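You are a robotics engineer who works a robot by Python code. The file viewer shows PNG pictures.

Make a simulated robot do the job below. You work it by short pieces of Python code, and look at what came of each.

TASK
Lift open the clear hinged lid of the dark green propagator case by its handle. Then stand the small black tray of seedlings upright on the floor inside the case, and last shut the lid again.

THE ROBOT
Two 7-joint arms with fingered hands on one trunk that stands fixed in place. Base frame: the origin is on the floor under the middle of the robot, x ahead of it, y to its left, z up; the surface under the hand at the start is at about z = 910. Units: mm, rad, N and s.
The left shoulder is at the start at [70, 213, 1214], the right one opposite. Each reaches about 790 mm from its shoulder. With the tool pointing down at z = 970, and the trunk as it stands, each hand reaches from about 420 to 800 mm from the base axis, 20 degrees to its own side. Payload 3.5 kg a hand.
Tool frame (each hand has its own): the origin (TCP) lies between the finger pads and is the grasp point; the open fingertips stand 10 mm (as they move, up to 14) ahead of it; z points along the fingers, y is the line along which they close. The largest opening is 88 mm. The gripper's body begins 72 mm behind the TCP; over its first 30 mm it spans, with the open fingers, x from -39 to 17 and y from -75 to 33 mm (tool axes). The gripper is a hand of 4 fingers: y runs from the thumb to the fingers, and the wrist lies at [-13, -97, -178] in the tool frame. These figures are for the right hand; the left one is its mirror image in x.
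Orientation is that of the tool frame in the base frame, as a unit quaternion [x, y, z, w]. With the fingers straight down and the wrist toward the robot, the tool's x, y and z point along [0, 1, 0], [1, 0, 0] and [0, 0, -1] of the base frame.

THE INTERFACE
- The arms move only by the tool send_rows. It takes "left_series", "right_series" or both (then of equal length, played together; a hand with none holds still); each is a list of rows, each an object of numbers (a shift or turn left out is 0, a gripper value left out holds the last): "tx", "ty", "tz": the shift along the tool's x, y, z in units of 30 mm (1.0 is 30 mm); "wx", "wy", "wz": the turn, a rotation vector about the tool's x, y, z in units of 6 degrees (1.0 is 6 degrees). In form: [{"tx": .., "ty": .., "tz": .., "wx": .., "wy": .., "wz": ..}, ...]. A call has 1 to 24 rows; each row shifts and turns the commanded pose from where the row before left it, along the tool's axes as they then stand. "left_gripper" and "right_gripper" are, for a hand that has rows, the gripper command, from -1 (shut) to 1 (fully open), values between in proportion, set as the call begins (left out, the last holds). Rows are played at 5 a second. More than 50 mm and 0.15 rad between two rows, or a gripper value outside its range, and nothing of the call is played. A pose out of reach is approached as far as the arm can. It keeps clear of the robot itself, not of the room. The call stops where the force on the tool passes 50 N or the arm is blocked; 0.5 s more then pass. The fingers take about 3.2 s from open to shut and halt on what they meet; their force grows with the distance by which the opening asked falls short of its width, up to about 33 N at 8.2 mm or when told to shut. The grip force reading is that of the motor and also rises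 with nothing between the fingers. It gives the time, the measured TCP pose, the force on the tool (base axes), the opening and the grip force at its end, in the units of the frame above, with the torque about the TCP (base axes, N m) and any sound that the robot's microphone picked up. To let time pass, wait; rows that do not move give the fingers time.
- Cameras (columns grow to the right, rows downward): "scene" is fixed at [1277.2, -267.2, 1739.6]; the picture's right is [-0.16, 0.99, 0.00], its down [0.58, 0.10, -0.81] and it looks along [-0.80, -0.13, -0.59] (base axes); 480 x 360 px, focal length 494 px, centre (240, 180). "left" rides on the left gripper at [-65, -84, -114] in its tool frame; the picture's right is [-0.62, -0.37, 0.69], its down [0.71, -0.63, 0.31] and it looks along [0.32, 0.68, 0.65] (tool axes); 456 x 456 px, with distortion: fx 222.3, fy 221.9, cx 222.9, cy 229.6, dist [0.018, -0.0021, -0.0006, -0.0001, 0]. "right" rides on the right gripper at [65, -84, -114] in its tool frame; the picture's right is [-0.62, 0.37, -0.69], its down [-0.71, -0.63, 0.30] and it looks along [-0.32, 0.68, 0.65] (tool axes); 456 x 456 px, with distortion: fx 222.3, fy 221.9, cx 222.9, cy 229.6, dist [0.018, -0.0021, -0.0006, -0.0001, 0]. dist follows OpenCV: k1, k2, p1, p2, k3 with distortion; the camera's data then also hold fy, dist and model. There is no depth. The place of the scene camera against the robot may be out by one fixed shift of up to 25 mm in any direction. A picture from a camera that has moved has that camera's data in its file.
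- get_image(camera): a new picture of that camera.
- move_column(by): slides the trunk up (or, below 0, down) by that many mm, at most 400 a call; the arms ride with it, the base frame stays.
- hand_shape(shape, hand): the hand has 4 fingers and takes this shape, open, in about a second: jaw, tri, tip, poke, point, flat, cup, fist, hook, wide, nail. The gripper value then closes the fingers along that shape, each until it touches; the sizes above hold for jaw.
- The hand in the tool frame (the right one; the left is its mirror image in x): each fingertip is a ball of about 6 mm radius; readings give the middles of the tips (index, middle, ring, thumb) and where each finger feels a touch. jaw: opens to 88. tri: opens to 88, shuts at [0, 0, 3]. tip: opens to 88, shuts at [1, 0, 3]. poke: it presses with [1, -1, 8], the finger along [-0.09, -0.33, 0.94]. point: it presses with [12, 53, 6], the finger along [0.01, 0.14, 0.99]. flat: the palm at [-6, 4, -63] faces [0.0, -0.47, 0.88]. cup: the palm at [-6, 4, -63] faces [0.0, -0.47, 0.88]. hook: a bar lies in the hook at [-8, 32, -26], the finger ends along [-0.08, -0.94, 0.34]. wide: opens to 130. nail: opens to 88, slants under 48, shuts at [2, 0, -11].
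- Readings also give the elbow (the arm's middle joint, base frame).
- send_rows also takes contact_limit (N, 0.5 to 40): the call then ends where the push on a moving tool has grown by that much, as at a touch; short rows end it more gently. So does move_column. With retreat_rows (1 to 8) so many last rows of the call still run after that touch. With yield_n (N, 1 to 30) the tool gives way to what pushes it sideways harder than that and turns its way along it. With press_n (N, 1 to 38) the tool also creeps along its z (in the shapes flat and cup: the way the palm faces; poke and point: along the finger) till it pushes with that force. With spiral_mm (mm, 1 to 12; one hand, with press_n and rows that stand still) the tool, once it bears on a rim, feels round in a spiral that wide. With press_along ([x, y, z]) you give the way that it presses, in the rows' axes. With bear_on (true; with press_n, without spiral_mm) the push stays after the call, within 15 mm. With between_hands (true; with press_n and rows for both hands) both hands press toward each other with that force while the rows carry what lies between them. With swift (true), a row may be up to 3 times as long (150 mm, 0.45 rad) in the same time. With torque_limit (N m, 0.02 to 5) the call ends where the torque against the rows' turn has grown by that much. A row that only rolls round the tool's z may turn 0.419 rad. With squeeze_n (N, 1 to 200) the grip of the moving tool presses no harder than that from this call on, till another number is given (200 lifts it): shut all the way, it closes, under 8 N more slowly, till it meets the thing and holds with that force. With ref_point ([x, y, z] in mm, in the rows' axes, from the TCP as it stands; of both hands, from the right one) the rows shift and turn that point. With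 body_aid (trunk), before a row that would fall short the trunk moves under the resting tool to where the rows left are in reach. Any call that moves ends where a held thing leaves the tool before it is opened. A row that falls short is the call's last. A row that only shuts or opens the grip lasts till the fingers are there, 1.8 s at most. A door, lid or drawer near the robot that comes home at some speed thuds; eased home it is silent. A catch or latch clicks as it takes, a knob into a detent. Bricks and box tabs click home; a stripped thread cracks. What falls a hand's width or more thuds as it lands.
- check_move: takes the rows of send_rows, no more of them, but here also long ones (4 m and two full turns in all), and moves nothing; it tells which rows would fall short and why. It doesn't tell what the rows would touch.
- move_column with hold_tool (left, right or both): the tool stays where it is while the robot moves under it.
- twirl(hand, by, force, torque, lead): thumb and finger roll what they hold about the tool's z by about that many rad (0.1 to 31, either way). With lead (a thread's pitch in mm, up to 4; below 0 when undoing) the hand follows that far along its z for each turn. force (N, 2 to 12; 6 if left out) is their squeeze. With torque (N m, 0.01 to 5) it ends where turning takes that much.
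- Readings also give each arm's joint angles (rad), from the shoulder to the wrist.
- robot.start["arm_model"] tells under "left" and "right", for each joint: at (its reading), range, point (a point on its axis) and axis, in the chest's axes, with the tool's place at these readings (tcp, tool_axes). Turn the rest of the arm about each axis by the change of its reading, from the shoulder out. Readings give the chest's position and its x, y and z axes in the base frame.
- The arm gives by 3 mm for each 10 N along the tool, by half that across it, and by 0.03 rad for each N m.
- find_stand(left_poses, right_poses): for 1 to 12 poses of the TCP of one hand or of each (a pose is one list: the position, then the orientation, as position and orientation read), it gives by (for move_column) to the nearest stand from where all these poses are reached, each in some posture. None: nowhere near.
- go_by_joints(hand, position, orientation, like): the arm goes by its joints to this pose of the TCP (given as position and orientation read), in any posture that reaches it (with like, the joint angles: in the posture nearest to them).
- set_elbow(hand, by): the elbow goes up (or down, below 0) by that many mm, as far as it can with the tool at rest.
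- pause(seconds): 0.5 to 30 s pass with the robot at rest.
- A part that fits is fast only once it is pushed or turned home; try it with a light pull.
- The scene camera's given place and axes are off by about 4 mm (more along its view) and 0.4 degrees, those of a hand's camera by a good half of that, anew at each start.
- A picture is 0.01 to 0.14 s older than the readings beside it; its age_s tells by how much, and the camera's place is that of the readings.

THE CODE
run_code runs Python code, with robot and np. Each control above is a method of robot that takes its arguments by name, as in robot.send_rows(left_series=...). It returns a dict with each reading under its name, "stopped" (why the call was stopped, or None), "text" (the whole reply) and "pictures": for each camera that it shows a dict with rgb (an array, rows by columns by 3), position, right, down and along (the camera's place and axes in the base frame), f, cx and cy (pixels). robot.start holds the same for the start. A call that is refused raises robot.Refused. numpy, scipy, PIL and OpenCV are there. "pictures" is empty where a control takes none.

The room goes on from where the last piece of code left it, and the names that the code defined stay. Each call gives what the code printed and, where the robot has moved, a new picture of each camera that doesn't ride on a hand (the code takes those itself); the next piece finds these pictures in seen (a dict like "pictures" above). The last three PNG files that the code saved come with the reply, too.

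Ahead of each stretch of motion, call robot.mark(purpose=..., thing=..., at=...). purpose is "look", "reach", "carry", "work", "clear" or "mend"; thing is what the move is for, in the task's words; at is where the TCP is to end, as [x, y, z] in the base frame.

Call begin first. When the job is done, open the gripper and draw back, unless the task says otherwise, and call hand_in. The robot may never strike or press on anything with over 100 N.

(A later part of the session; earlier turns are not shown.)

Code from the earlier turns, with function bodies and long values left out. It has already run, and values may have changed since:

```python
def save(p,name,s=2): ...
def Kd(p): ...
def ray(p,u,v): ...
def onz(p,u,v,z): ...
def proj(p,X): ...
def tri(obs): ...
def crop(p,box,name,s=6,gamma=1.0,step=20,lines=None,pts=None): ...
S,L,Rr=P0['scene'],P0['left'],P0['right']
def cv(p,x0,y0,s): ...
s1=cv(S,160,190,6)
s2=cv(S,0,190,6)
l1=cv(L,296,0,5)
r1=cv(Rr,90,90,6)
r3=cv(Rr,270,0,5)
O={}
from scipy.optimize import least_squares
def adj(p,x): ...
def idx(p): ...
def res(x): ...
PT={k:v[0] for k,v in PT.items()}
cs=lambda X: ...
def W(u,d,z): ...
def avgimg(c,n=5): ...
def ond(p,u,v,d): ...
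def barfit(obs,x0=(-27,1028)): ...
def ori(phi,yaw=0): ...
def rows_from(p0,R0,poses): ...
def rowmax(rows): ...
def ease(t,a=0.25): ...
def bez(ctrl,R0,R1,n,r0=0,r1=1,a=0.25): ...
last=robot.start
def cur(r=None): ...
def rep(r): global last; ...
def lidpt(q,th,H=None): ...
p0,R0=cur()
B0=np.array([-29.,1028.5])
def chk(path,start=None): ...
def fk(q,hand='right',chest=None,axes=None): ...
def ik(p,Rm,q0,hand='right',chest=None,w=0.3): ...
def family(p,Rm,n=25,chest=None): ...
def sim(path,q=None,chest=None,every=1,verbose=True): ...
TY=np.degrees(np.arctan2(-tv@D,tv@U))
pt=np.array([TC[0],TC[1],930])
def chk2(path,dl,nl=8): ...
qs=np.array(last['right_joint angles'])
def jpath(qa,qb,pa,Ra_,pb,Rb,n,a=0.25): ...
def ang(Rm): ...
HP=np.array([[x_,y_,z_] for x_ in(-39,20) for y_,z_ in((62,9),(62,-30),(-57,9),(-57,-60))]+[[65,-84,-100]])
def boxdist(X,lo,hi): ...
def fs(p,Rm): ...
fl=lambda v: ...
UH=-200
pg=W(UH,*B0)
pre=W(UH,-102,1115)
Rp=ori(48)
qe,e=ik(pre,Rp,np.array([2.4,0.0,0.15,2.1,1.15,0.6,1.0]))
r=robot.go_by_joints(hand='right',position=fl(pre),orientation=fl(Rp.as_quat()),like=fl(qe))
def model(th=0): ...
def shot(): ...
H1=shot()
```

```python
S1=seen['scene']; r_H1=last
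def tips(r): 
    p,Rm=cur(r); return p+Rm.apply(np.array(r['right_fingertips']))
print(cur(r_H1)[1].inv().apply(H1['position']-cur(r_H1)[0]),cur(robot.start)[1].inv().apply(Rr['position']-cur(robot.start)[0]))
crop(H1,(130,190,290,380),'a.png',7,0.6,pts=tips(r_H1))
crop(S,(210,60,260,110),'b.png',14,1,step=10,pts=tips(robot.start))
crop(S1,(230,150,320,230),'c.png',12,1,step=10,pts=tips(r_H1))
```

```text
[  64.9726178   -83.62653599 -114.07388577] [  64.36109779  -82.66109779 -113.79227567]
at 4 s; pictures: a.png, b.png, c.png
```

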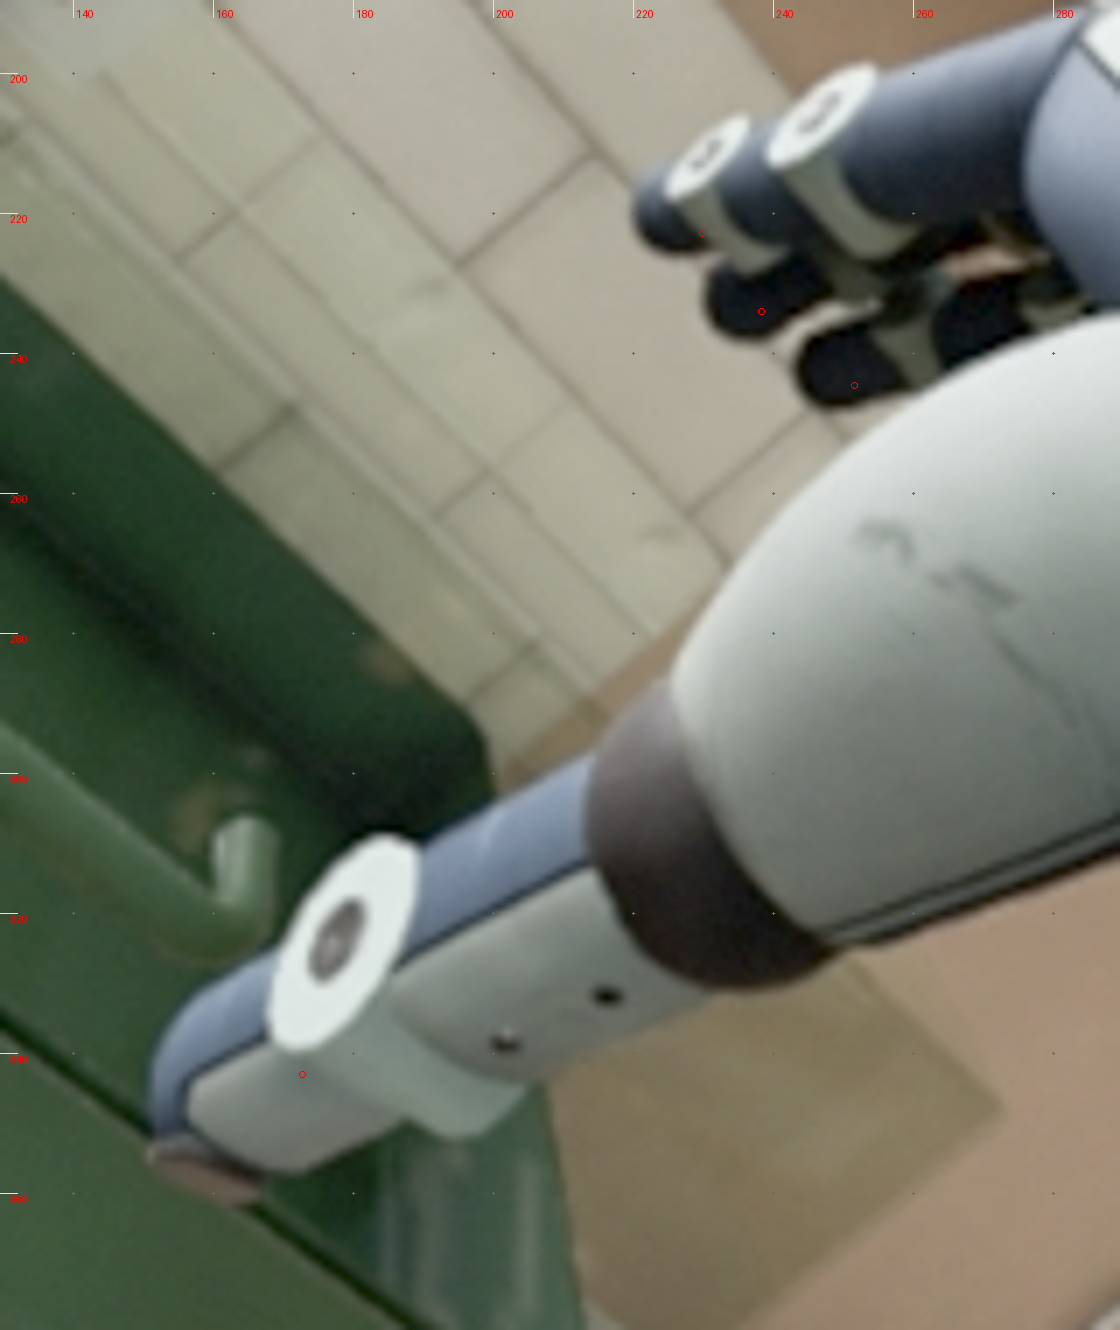

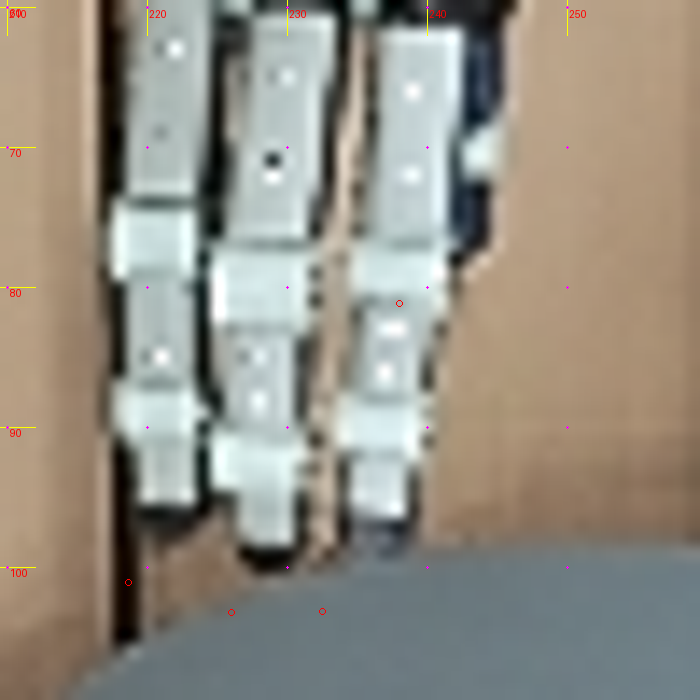

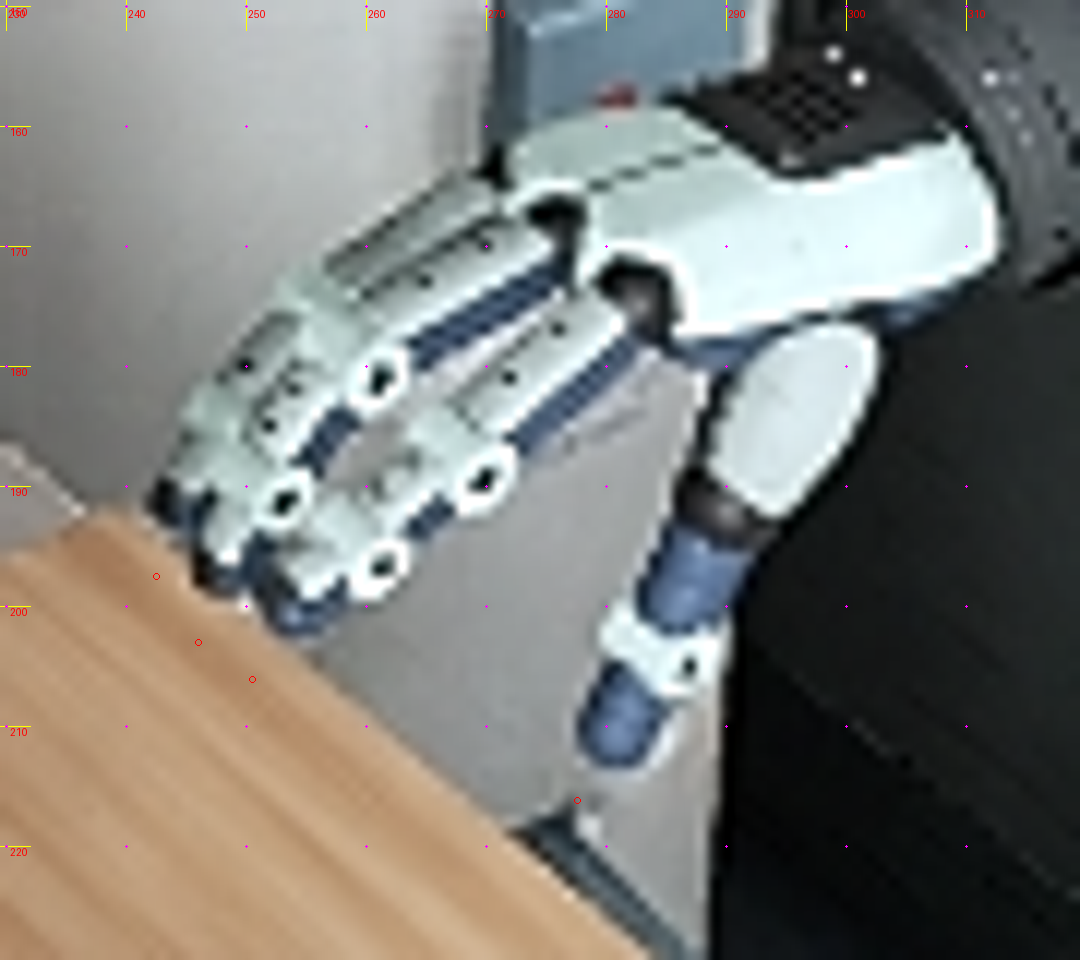

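```python
h1=cv(H1,0,0,3); h1b=cv(H1,100,120,6); h1c=cv(H1,130,190,7); r4=cv(Rr,200,120,10); s3=cv(S,210,60,14); s4=cv(S,230,150,12)
O['hLatt']=O['hLatt'][:3]+[h1(295,765)]; O['hRatt']=O['hRatt'][:2]+[h1c(247,843)]
O['baseBL']=O['baseBL'][:2]+[h1(202,503)]; O['panelFRtop']=O['panelFRtop'][:2]+[h1(661,1318)]
O['lidFRbot']=[r1(470,1305),h1(647,1197)]
O['dTL']=[r1(252,672),h1(117,1026)];O['dTR']=[r1(267,828),h1(288,1131)];O['dBR']=[r1(233,850),h1(221,1186)];O['dBL']=[r1(221,695),h1(45,1084)]
for k,a,b in (('pTL',(354,205),(820,533)),('pTR',(410,270),(850,620)),('pBR',(343,326),(757,672)),('pBL',(287,262),(732,583)),('tile',(713,320),(1120,350))): O[k]=[h1b(*a),r4(*b)]
for k,a,b in (('lb1',(879,177),(606,447)),('lb2',(908,150),(690,395)),('lb3',(982,287),(808,637)),('lb4',(955,317),(716,685))): O[k]=[h1(*a),r3(*b)]
O['cabback']=[h1(609,157),s2(85,695)]
KN=[(s3(*a),X,0.6) for a,X in zip([(378,520),(268,530),(166,492)],tips(robot.start))]
KN+=[(s4(*a),X,0.6) for a,X in zip([(298,595),(228,556),(185,495),(620,725)],tips(r_H1))]
KN+=[(h1c(*a),X,1.5) for a,X in zip([(678,210),(750,297),(840,366)],tips(r_H1))]
def adjc(p,x):
    A=np.stack([p['right'],p['down'],p['along']],1); return adj(p,np.concatenate([A@x[:3],A@x[3:6]]))
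def cid(p): return 0 if p['f']>400 else (1 if p is L or p.get('isleft') else 2)
def bundle():
    global XC,PT
    keys=[k for k in O if not k.startswith('tray') and 'cor' not in k and k!='panelFLbot']
    def res(x):
        cache={}
        def A(p):
            if id(p) not in cache: cache[id(p)]=adjc(p,x[6*cid(p):6*cid(p)+6])
            return cache[id(p)]
        r=[]
        for j,k in enumerate(keys):
            for p,u,v in O[k]: r+=list((proj(A(p),x[18+3*j:21+3*j])[0]-[u,v])/(0.35 if k.startswith('seed') else 0.6))
        for (p,u,v),X,s in KN: r+=list((proj(A(p),X)[0]-[u,v])/s)
        r+=list(x[0:3]/12)+list(x[3:6]/0.005)+list(x[6:9]/2)+list(x[9:12]/0.004)+list(x[12:15]/2)+list(x[15:18]/0.004)
        return np.array(r)
    x0=np.concatenate([np.zeros(18)]+[tri(O[k])[0] for k in keys])
    sol=least_squares(res,x0,x_scale='jac',loss='soft_l1',max_nfev=25); XC=sol.x[:18].reshape(3,6)
    np.set_printoptions(suppress=True); print(sol.cost,XC.round(4))
    PT={k:tri([(fix(p),u,v) for p,u,v in O[k]])[0] for k in O}
    for j,k in enumerate(keys): PT[k]=sol.x[18+3*j:21+3*j]
def fix(p): return adjc(p,XC[cid(p)])
bundle()
U=PT['panelFLtop']-PT['panelFRtop']+PT['lidFLbot']-PT['lidFRbot'];U[2]=0;print(np.linalg.norm(U)/2);U/=np.linalg.norm(U);D=np.array([U[1],-U[0],0]);C0=PT['lidFLbot']*[1,1,0];print(U,C0)
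for k in PT: print(k,cs(PT[k]),[(proj(fix(p),PT[k])[0]-[u,v]).round(1).tolist() for p,u,v in O[k]])
barobs=[s1(420,345),s1(500,428),r1(412,620),r1(424,770),l1(780,455),h1b(60,985),h1b(280,1165)]
print(barfit([(fix(p),u,v) for p,u,v in barobs]))
```

```text
110.51495753449477 [[-2.4528  5.5165  9.429  -0.0058 -0.0027 -0.0161]
 [ 0.1375  2.0898  0.2468 -0.0018  0.0002  0.0018]
 [ 2.1051  0.4573  0.5248 -0.0009  0.0008 -0.001 ]]
410.2816039053006
[0.70234492 0.71183679 0.        ] [ 743.47065239 -269.71232539    0.        ]
seed0 [-121.5 -155.2  972.8] [[0.1, -0.1], [-0.0, 0.1], [0.1, 0.1]]
seed1 [ -89.6 -178.7  973.3] [[0.3, -0.0], [0.1, -0.1], [0.1, 0.0]]
seed2 [ -58.1 -202.7  973.9] [[0.1, -0.0], [0.1, 0.0], [0.1, -0.0]]
seed3 [ -26.2 -226.5  973.9] [[0.0, 0.0], [0.1, -0.0], [-0.0, -0.1]]
seed4 [ -91.9 -115.2  972.9] [[-0.0, -0.1], [-0.1, 0.1], [0.0, 0.0]]
seed5 [ -60.4 -139.4  973.5] [[0.0, -0.1], [-0.1, 0.1], [0.1, 0.1]]
seed6 [ -28.5 -163.   974. ] [[-0.0, -0.1], [-0.0, -0.0], [-0.0, 0.0]]
seed7 [   3.1 -186.8  974.4] [[-0.1, -0.1], [-0.0, 0.1], [-0.0, -0.0]]
panelFLtop [  0.  -49.2 973.8] [[0.1, -0.0], [0.0, -0.1], [-0.1, 0.0]]
panelFLbot [  2.8 -48.5 919. ] [[-0.8, -0.2], [-0.8, 0.2], [-0.3, 0.0]]
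lidFLtop [  -0.8    0.7 1083.3] [[0.3, -0.1], [-0.1, -0.1], [0.1, 0.3]]
lidFLbot [  0.    0.  976.2] [[-0.3, -0.1], [-0.1, 0.2], [-0.1, -0.2]]
hLatt [-154.1    0.1 1023.1] [[-0.6, 0.0], [-0.8, 1.1], [-0.9, 0.4], [2.5, -0.1]]
hLcor [-155.4  -25.1 1025.6] [[0.0, 0.3], [0.4, -1.1], [-0.7, -0.2]]
hRatt [-251.9   -1.  1022.8] [[-0.1, 1.0], [-1.8, -0.0], [0.5, -0.1]]
hRcor [-250.5  -25.8 1022.4] [[-1.0, -0.2], [-0.9, -0.7]]
baseBL [ -5.4 262.3 980.5] [[0.7, -0.9], [-0.3, -0.1], [-0.6, -0.4]]
panelFRtop [-410.9  -48.3  967.3] [[-0.3, -0.1], [0.5, -0.6], [0.0, 0.4]]
cab [  12.7  187.  1364.4] [[-0.3, -0.2], [-0.8, -0.4]]
crumb1 [-140.2  -83.9  917.8] [[0.0, -0.1], [-0.2, -0.0]]
crumb2 [-144.3  -70.9  918.3] [[-0.0, -0.2], [-0.3, -0.0]]
crumb3 [-107.6  -74.9  917.9] [[-0.0, -0.2], [-0.3, 0.0]]
trayNR [-153.7 -164.9  954.3] [[0.2, 0.0], [0.5, 0.6], [0.7, -0.1]]
trayFR [-92.1 -82.1 954.4] [[-0.2, -0.2], [-0.8, 0.2], [-0.1, 0.3]]
trayFL [  37.2 -179.7  956.1] [[0.1, -0.2], [-0.5, -0.1], [0.1, 0.6]]
trayNL [ -23.8 -261.6  956.1] [[-0.4, 0.2], [0.0, -0.0], [-0.4, -0.5]]
lidFRbot [-409.6   -1.   970.6] [[0.3, -0.2], [0.0, 0.2]]
dTL [-172.5  -51.7  955.1] [[0.0, -0.1], [0.0, 0.0]]
dTR [-233.9  -51.6  954.7] [[-0.2, 0.1], [-0.0, -0.1]]
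dBR [-233.3  -51.9  927.2] [[-0.0, -0.1], [-0.0, -0.0]]
dBL [-171.6  -52.7  929.6] [[-0.0, -0.1], [0.0, 0.0]]
pTL [ -87.9  345.9 1130.6] [[-0.0, 0.1], [0.0, -0.1]]
pTR [-119.3  346.8 1131.2] [[0.0, -0.3], [-0.1, 0.3]]
pBR [-118.5  351.9 1094.8] [[0.0, -0.3], [-0.1, 0.4]]
pBL [ -86.7  350.9 1095.2] [[0.0, -0.2], [-0.1, 0.2]]
tile [-205.1  296.1 1213.9] [[0.4, -2.4], [-0.2, 39.0]]
lb1 [-129.4  185.3 1419.8] [[-0.0, 0.1], [0.0, -0.1]]
lb2 [-128.9  185.6 1442. ] [[-0.0, 0.2], [0.0, -0.2]]
lb3 [-219.6  184.8 1442.3] [[-0.1, 2.0], [0.1, -0.8]]
lb4 [-221.3  185.5 1420.4] [[-0.1, 0.8], [0.1, -0.6]]
cabback [  13.1  371.9 1364.5] [[1.0, 0.0], [0.1, 0.2]]
(array([ -29.4, 1023.7]), array([ 1.2,  1. , -3.5, -1.4,  0.1,  1.8,  2.3]))
at 4 s; pictures: none, as the robot has not moved
```

```python
O.pop('tile',None); O.pop('lb3',None)
def fproj(p,X):
    X=X-p['position']; a,b,c=X@p['right'],X@p['down'],X@p['along']; a/=c;b/=c
    if 'dist' in p:
        k1,k2,p1,p2,_=p['dist']; r2_=a*a+b*b; m=1+k1*r2_+k2*r2_**2
        a,b=a*m+2*p1*a*b+p2*(r2_+2*a*a),b*m+p1*(r2_+2*b*b)+2*p2*a*b
    return np.array([p['f']*a+p['cx'],p.get('fy',p['f'])*b+p['cy']])
LEV=[['seed%d'%i for i in range(8)],['panelFLtop','panelFRtop'],['lidFLbot','lidFRbot','baseBL'],['hLatt','hRatt'],['dTL','dTR']]
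PICS=[Rr,H1]; XP={}
def bundle():
    global XC,PT,XP
    keys=[k for k in O if not k.startswith('tray') and 'cor' not in k and k!='panelFLbot']; n0=18+6*len(PICS)
    def res(x):
        cache={}; xp={id(p):x[18+6*i:24+6*i] for i,p in enumerate(PICS)}
        def A(p):
            if id(p) not in cache: cache[id(p)]=adjc(p,x[6*cid(p):6*cid(p)+6]+xp.get(id(p),0))
            return cache[id(p)]
        r=[];X={k:x[n0+3*j:n0+3+3*j] for j,k in enumerate(keys)}
        for k in keys:
            for p,u,v in O[k]: r+=list((fproj(A(p),X[k])-[u,v])/(0.35 if k.startswith('seed') else (1.2 if k[0]=='h' else 0.7)))
        for (p,u,v),Y,s in KN: r+=list((fproj(A(p),Y)-[u,v])/s)
        for g in LEV: z=np.array([X[k][2] for k in g]); r+=list((z-z.mean())/0.5)
        r+=list(x[0:3]/12)+list(x[3:6]/0.004)+list(x[6:9]/2)+list(x[9:12]/0.004)+list(x[12:15]/2)+list(x[15:18]/0.003)
        for v in xp.values(): r+=list(v[:3]/0.7)+list(v[3:]/0.002)
        return np.array(r)
    x0=np.concatenate([np.zeros(n0)]+[tri(O[k])[0] for k in keys])
    sol=least_squares(res,x0,x_scale='jac',max_nfev=15); XC=sol.x[:18].reshape(3,6); XP={id(p):sol.x[18+6*i:24+6*i] for i,p in enumerate(PICS)}
    print(sol.cost,sol.x[:n0].reshape(-1,6).round(4))
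    PT={k:tri([(fix(p),u,v) for p,u,v in O[k]])[0] for k in O}
    for j,k in enumerate(keys): PT[k]=sol.x[n0+3*j:n0+3+3*j]
def fix(p): return adjc(p,XC[cid(p)]+XP.get(id(p),0))
bundle()
U=PT['panelFLtop']-PT['panelFRtop']+PT['lidFLbot']-PT['lidFRbot'];U[2]=0;print(np.linalg.norm(U)/2);U/=np.linalg.norm(U);D=np.array([U[1],-U[0],0]);C0=PT['lidFLbot']*[1,1,0];print(U,C0)
for k in PT: print(k,cs(PT[k]),end='; ')
print(barfit([(fix(p),u,v) for p,u,v in barobs]))
print(barfit([(fix(p),u,v) for p,u,v in barobs[:2]+barobs[-2:]]))
B0=barfit([(fix(p),u,v) for p,u,v in barobs[:2]+barobs[-2:]])[0]
crop(fix(H1),(0,150,240,456),'a.png',4,0.6,lines=model())
```

```text
23.530636988425428 [[-5.5468 14.1345 -2.9799  0.0011 -0.0004 -0.0017]
 [ 0.1638  2.7036  0.6971  0.0006  0.001   0.0033]
 [ 2.4024  1.1836  1.9642 -0.0036 -0.0004 -0.0021]
 [ 0.0664 -0.0545  0.2696 -0.0014  0.0013 -0.0004]
 [ 0.2279  0.1995 -0.029  -0.0002 -0.0014 -0.0005]]
414.0665198731597
[0.7100887  0.70411224 0.        ] [ 748.16618547 -272.58151375    0.        ]
seed0 [-124.1 -156.5  966.5]; seed1 [ -91.9 -180.4  966.5]; seed2 [ -59.9 -204.9  966.5]; seed3 [ -27.6 -229.2  966.4]; seed4 [ -93.9 -116.2  966.5]; seed5 [ -61.9 -140.8  966.6]; seed6 [ -29.6 -164.8  966.6]; seed7 [   2.4 -189.1  966.5]; panelFLtop [ -0.2 -49.7 966.2]; panelFLbot [  2.2 -49.  911.4]; lidFLtop [  -0.2    0.6 1077.9]; lidFLbot [  0.    0.  970.2]; hLatt [-156.     0.  1019.4]; hLcor [-157.6  -25.2 1021. ]; hRatt [-255.9    0.1 1019.6]; hRcor [-253.7  -25.8 1019.2]; baseBL [ -1.1 272.  970.5]; panelFRtop [-415.5  -48.1  966. ]; cab [  15.1  187.3 1361.5]; crumb1 [-142.4  -83.9  910.4]; crumb2 [-146.5  -70.7  911. ]; crumb3 [-109.3  -74.9  910.2]; trayNR [-156.8 -166.1  948.3]; trayFR [-94.  -82.8 948.1]; trayFL [  37.1 -182.1  947.8]; trayNL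 [ -25.4 -265.   947.9]; lidFRbot [-412.8   -1.6  970.2]; dTL [-176.4  -52.9  951.9]; dTR [-238.2  -52.5  951.9]; dBR [-237.6  -52.8  924.1]; dBL [-175.5  -53.6  925.7]; pTL [ -87.   344.9 1127.7]; pTR [-118.5  346.  1128.3]; pBR [-117.6  351.4 1091.6]; pBL [ -85.7  350.2 1092. ]; lb1 [-130.1  183.  1417.5]; lb2 [-129.5  183.3 1439.6]; lb4 [-221.7  184.5 1418.4]; cabback [  16.5  375.5 1363.3]; (array([ -29.4, 1020.3]), array([ 1.1,  0.6, -2.9, -1.4,  0.9,  1.3,  1.6]))
(array([ -30.9, 1019.5]), array([ 0.3, -0.3, -0.1,  0.1]))
at 4 s; pictures: a.png
```

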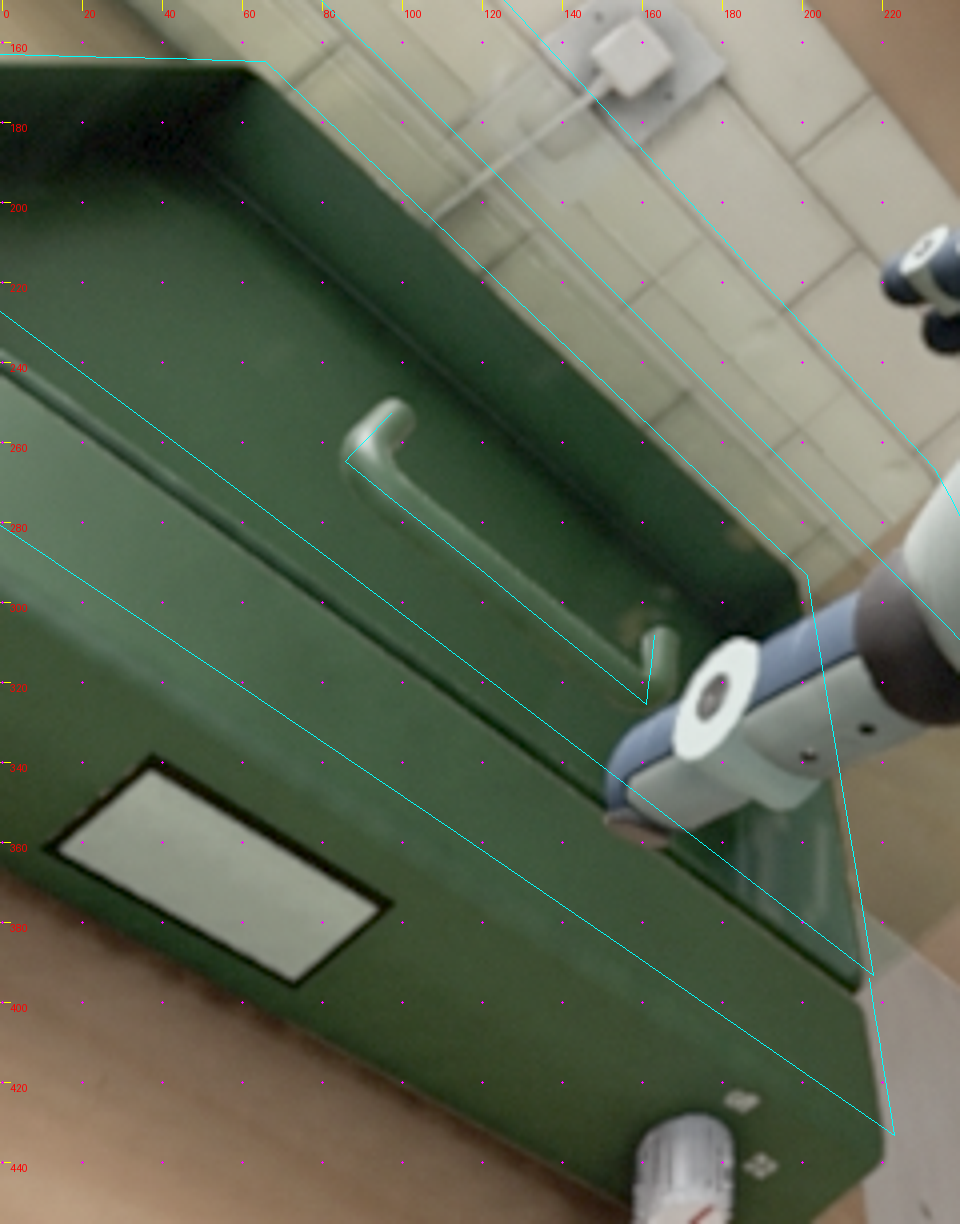

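```python
HG=np.array([272.,970.]); B0=np.array([-30.6,1019.7]); UH=-203
def model(th=0):
    w=lambda u,d,z:W(u,*lidpt((d,z),th))
    Ls=[[w(-156,0,B0[1]),w(-156,*B0),w(-256,*B0),w(-256,0,B0[1])]]
    for z in(970,1078): Ls.append([w(0,0,z),w(-414,0,z),w(-414,272,z),w(0,272,z),w(0,0,z)])
    Ls.append([W(0,0,966),W(0,-49,966),W(-414,-49,966),W(-414,0,966)])
    return Ls
Rg=ori(46); pg=W(UH,*B0)+2*Rg.apply([0,0,1])
p0,R0=cur()
path=bez([p0,pg-45*Rg.apply([0,0,1]),pg],R0,Rg,13,a=0.35)
arc=[(W(UH,*lidpt(B0,t)),ori(46+t/15)) for t in range(6,61,6)]
c=chk(path+arc); print(c)
if 'short' not in c:
    robot.mark(purpose='reach',thing='handle of the propagator lid',at=fl(pg))
    r=robot.send_rows(right_series=rows_from(p0,R0,path),right_gripper=-0.38); rep(r)
    H2=shot(); crop(fix(H2),(60,140,320,400),'a.png',4,0.6,lines=model(),pts=tips(r))
    crop(fix(r['pictures']['scene']),(190,210,290,300),'b.png',10,0.7,lines=model(),pts=tips(r))
```

```text
every row is in reach
t 7.0 stopped None pos [ 583.6 -395.8 1016.7] case [-203.6  -28.4 1016.7] pitch 45.9 yaw -0.1 roll -0.1
  F(u,d,z) [-0.5  1.5 -0.1] T [0.0, -0.02, -0.04] gap 27.0 grip 0.0 tips [[5.1, 19.1, 3.1], [-8.9, 18.5, 2.9], [-22.9, 20.2, -0.4], [-0.5, -20.3, 2.7]]
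  q [2.014, -0.045, 0.007, 1.789, 1.176, 0.656, 1.157] elbow [345.9, -199.1, 1312.8] chest [2.7, -1.5, 1214.2] {}
Traceback (most recent call last):
  File "code20", line 18, in <module>
    crop(fix(r['pictures']['scene']),(190,210,290,300),'b.png',10,0.7,lines=model(),pts=tips(r))
             ~~~~~~~~~~~~~^^^^^^^^^
KeyError: 'scene'
at 7 s; pictures: scene, a.png
```

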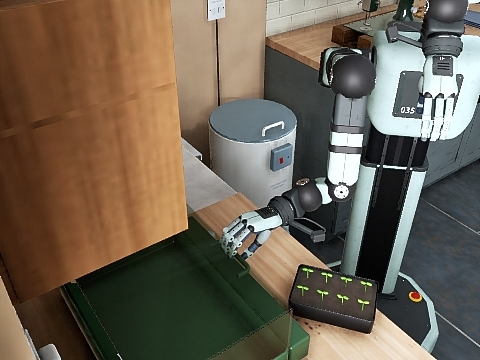

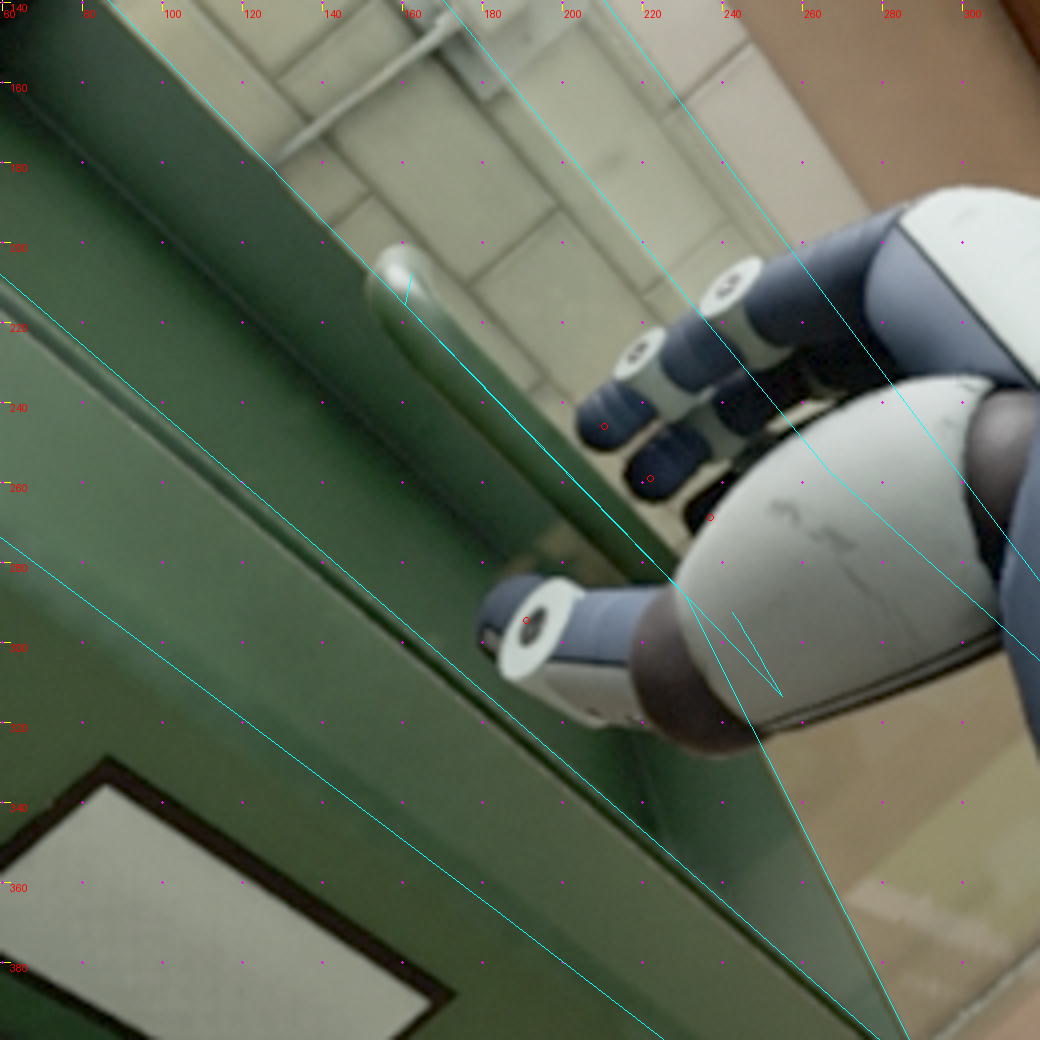

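```python
def scn(): return robot.get_image(camera='scene')['pictures']['scene']
print('bar in tool',cur()[1].inv().apply(W(UH,*B0)-cur()[0]))
r=robot.send_rows(right_series=[{'tx':0.0}],right_gripper=-1,squeeze_n=16); rep(r); print(r['text'][-700:])
H3=shot(); crop(fix(H3),(60,140,320,400),'a.png',4,0.6,pts=tips(r))
crop(fix(scn()),(190,210,290,300),'b.png',10,0.7,pts=tips(r))
```

```text
bar in tool [ 0.60889518  0.48854885 -3.70297085]
t 9.1 stopped None pos [ 584.9 -396.8 1014.6] case [-203.4  -26.8 1014.6] pitch 46.2 yaw -0.1 roll -0.2
  F(u,d,z) [ 0.2  4.  -0.2] T [-0.04, 0.03, 0.07] gap 6.9 grip 16.3 tips [[5.1, 9.0, 3.1], [-10.3, 9.7, 2.8], [-23.5, 10.8, -0.1], [-0.4, -4.5, 1.9]]
  q [2.016, -0.045, 0.007, 1.789, 1.171, 0.656, 1.15] elbow [345.9, -199.1, 1312.8] chest [4.8, -2.3, 1214.6] {'right_touch': [[4.2, 6.5, 0.3], [-10.1, 7.3, 0.1], [-22.8, 6.9, -1.5], [-0.8, -1.6, -0.7]]}
, 0.346]
right_wrist_force: [2.9, -2.7, -0.2]
right_mean force: [1.02, -0.82, 0.28]
right_wrist_torque: [-0.04, 0.03, 0.07]
right_finger_gap: 6.9
right_grasp_force: 16.3
right_shape: jaw
right_fingertips: [[5.1, 9.0, 3.1], [-10.3, 9.7, 2.8], [-23.5, 10.8, -0.1], [-0.4, -4.5, 1.9]]
right_touch: [[4.2, 6.5, 0.3], [-10.1, 7.3, 0.1], [-22.8, 6.9, -1.5], [-0.8, -1.6, -0.7]]
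right_joint angles: [2.016, -0.045, 0.007, 1.789, 1.171, 0.656, 1.15]
right_elbow: [345.9, -199.1, 1312.8]
right joints allow a turn about the tool's z of: [3.491, -0.698]
trunk travel left (down, up): [-777.0, 63.0]
chest position: [4.8, -2.3, 1214.6]
chest axes: [[1.0, 0.0, -0.004], [0.0, 1.0, 0.0018], [0.004, -0.0018, 1.0]]
at 9 s; pictures: scene, a.png, b.png
```

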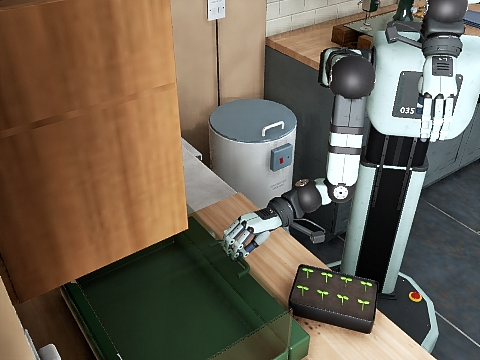

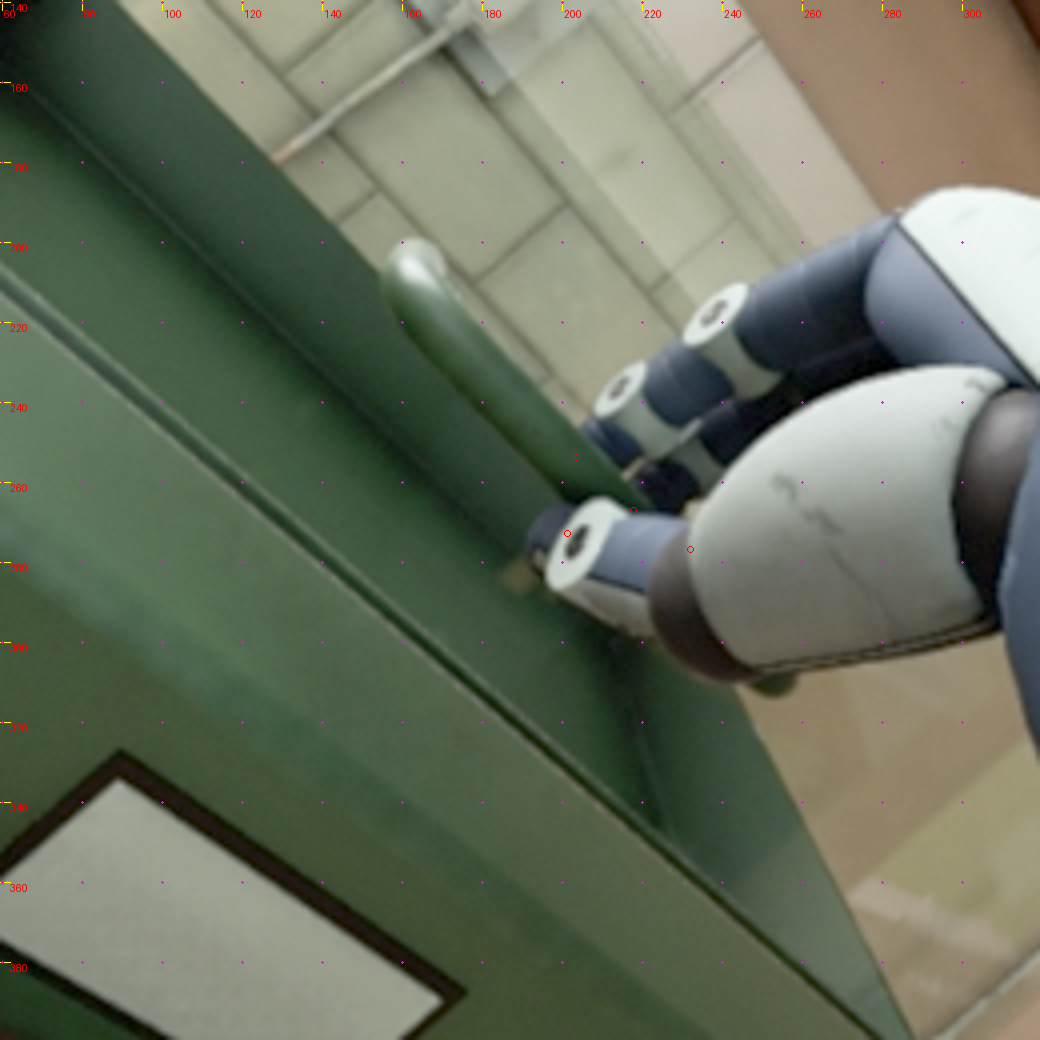

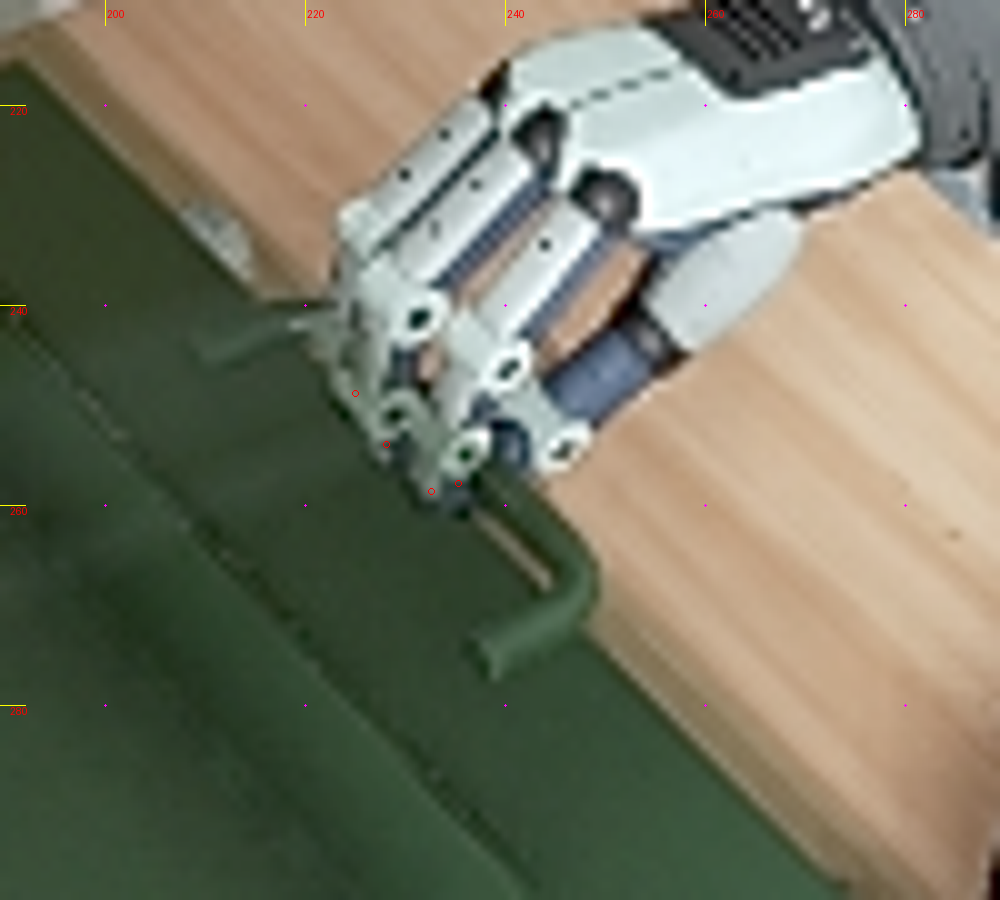

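```python
B0=np.array([-29.,1019.5])
def pit(t): return 46+t/15
def arcrows(t0,t1,n,a=0.25):
    ths=[t0+(t1-t0)*float(ease(i/n,a)) for i in range(1,n+1)]
    return rows_from(W(UH,*lidpt(B0,t0)),ori(pit(t0)),[(W(UH,*lidpt(B0,t)),ori(pit(t))) for t in ths])
robot.mark(purpose='work',thing='clear hinged lid of the propagator case',at=fl(W(UH,*lidpt(B0,58))))
r=robot.send_rows(right_series=arcrows(0,22,12)); rep(r)
H4=shot(); crop(fix(H4),(0,0,456,456),'a.png',2,0.6,lines=model(22))
S4=scn();crop(fix(S4),(40,130,340,360),'b.png',4,0.7,lines=model(22))
```

```text
t 12.0 stopped None pos [ 614.4 -425.5 1125.6] case [-202.7   14.4 1125.6] pitch 47.8 yaw 0.1 roll -0.3
  F(u,d,z) [ 0.9  3.9 -6.5] T [0.02, 0.04, 0.08] gap 6.4 grip 16.1 tips [[5.0, 8.9, 2.4], [-9.7, 8.9, 1.9], [-23.5, 10.8, -0.1], [0.8, -3.6, 1.1]]
  q [2.363, 0.04, -0.063, 1.784, 0.846, 0.541, 0.703] elbow [298.5, -227.1, 1406.1] chest [5.0, -2.7, 1214.4] {'right_touch': [[4.6, 6.6, -1.7], [-9.8, 6.5, -0.5], [-23.0, 7.0, -1.0], [1.1, -2.8, -1.5]]}
at 12 s; pictures: scene, a.png, b.png
```

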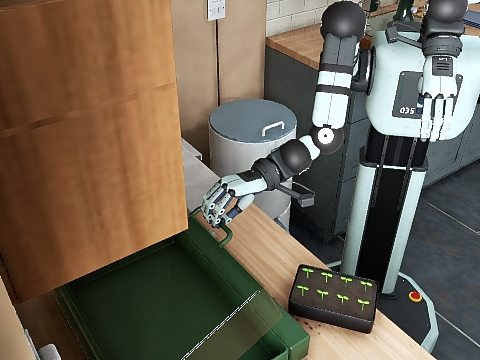

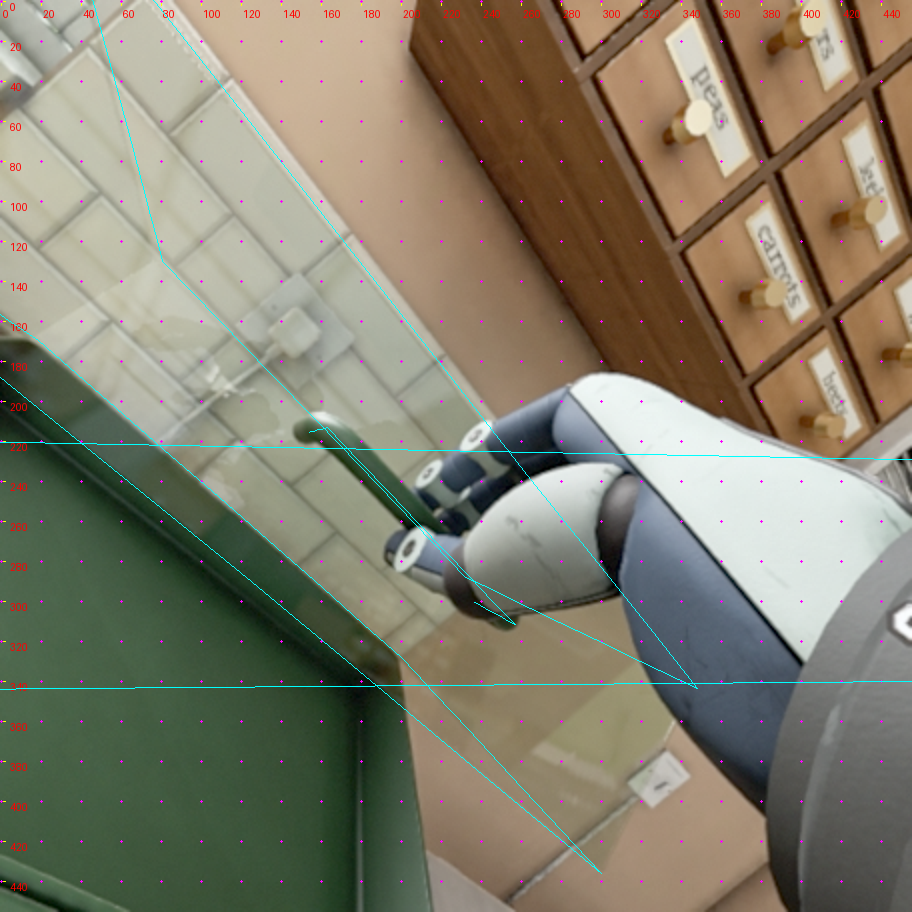

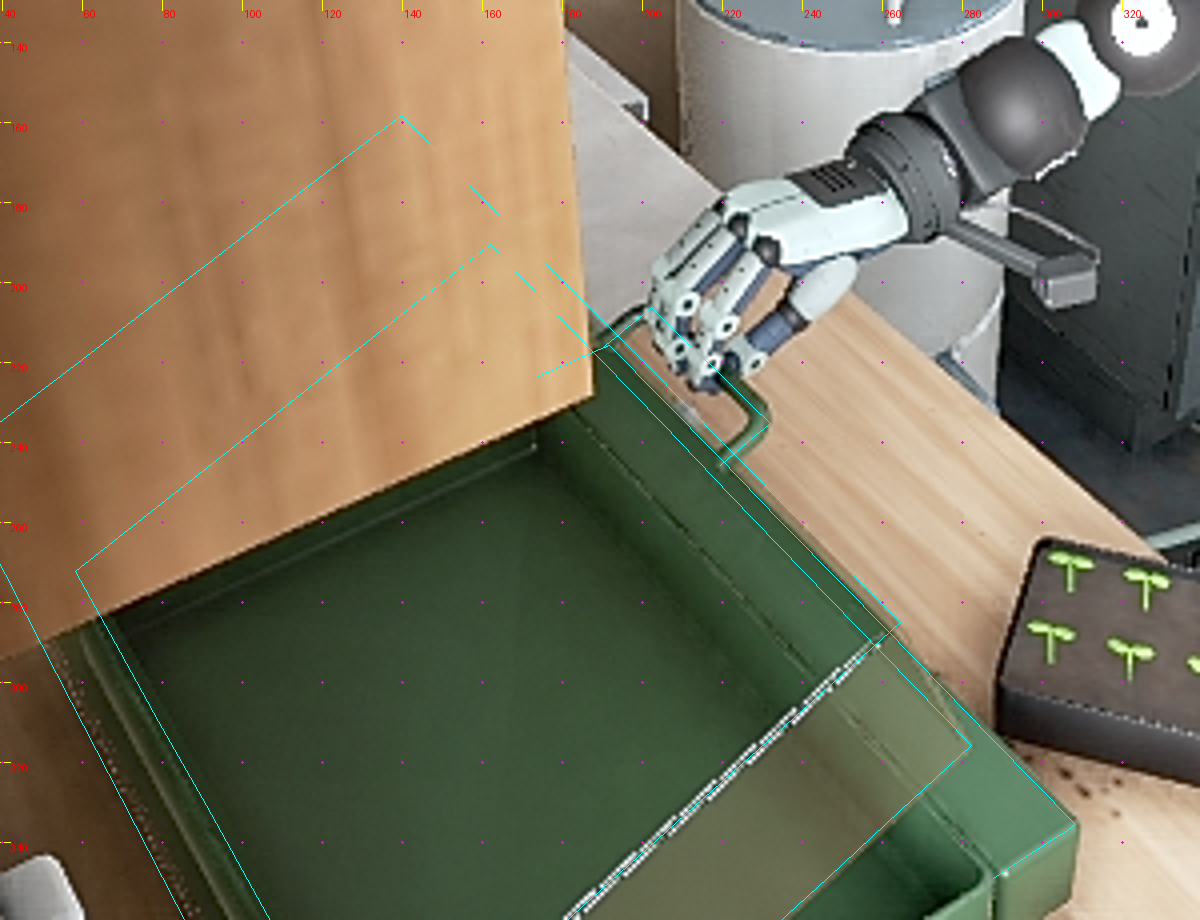

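```python
RC=[(0,0),(22,0),(50,-3.5),(70,-5.5)]
def bar(t):
    q=lidpt(B0,t); v=q-HG; return q+v/np.linalg.norm(v)*np.interp(t,*zip(*RC))
def arcrows(t0,t1,n,a=0.25):
    ths=[t0+(t1-t0)*float(ease(i/n,a)) for i in range(1,n+1)]
    return rows_from(W(UH,*bar(t0)),ori(pit(t0)),[(W(UH,*bar(t)),ori(pit(t))) for t in ths])
def frt(r,t):
    v=lidpt(B0,t)-HG; v/=np.linalg.norm(v)
    for k in ('right_wrist_force','right_mean force'):
        if k in r:
            F=np.array(r[k]); f=np.array([F@D,F[2]]); print('  ',k,'radial out %.1f tangential open %.1f'%(f@v,f@[v[1],-v[0]]))
r=robot.send_rows(right_series=arcrows(22,50,13)); rep(r); frt(r,50)
H5=shot(); crop(fix(H5),(0,0,456,456),'a.png',2,0.6)
S5=scn();crop(fix(S5),(0,110,320,360),'b.png',4,0.7,lines=model(50))
```

```text
t 15.1 stopped None pos [ 686.  -500.9 1214.3] case [-204.9  118.4 1214.3] pitch 50.7 yaw 0.0 roll -0.8
  F(u,d,z) [ -3.9  -8.9 -22.3] T [-0.12, -0.15, 0.04] gap 4.4 grip 16.0 tips [[3.5, 0.5, 0.8], [-8.5, 4.4, -0.1], [-23.3, 6.0, -0.9], [-1.9, -17.2, 3.7]]
  q [2.365, 0.169, -0.192, 1.269, 0.527, 0.183, 0.248] elbow [296.4, -267.7, 1400.6] chest [5.9, -4.2, 1215.1] {'right_touch': [[4.2, -5.1, -1.1], None, None, [-2.0, -14.3, 0.0]]}
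   right_wrist_force radial out -14.6 tangential open -19.0
at 15 s; pictures: scene, a.png, b.png
```

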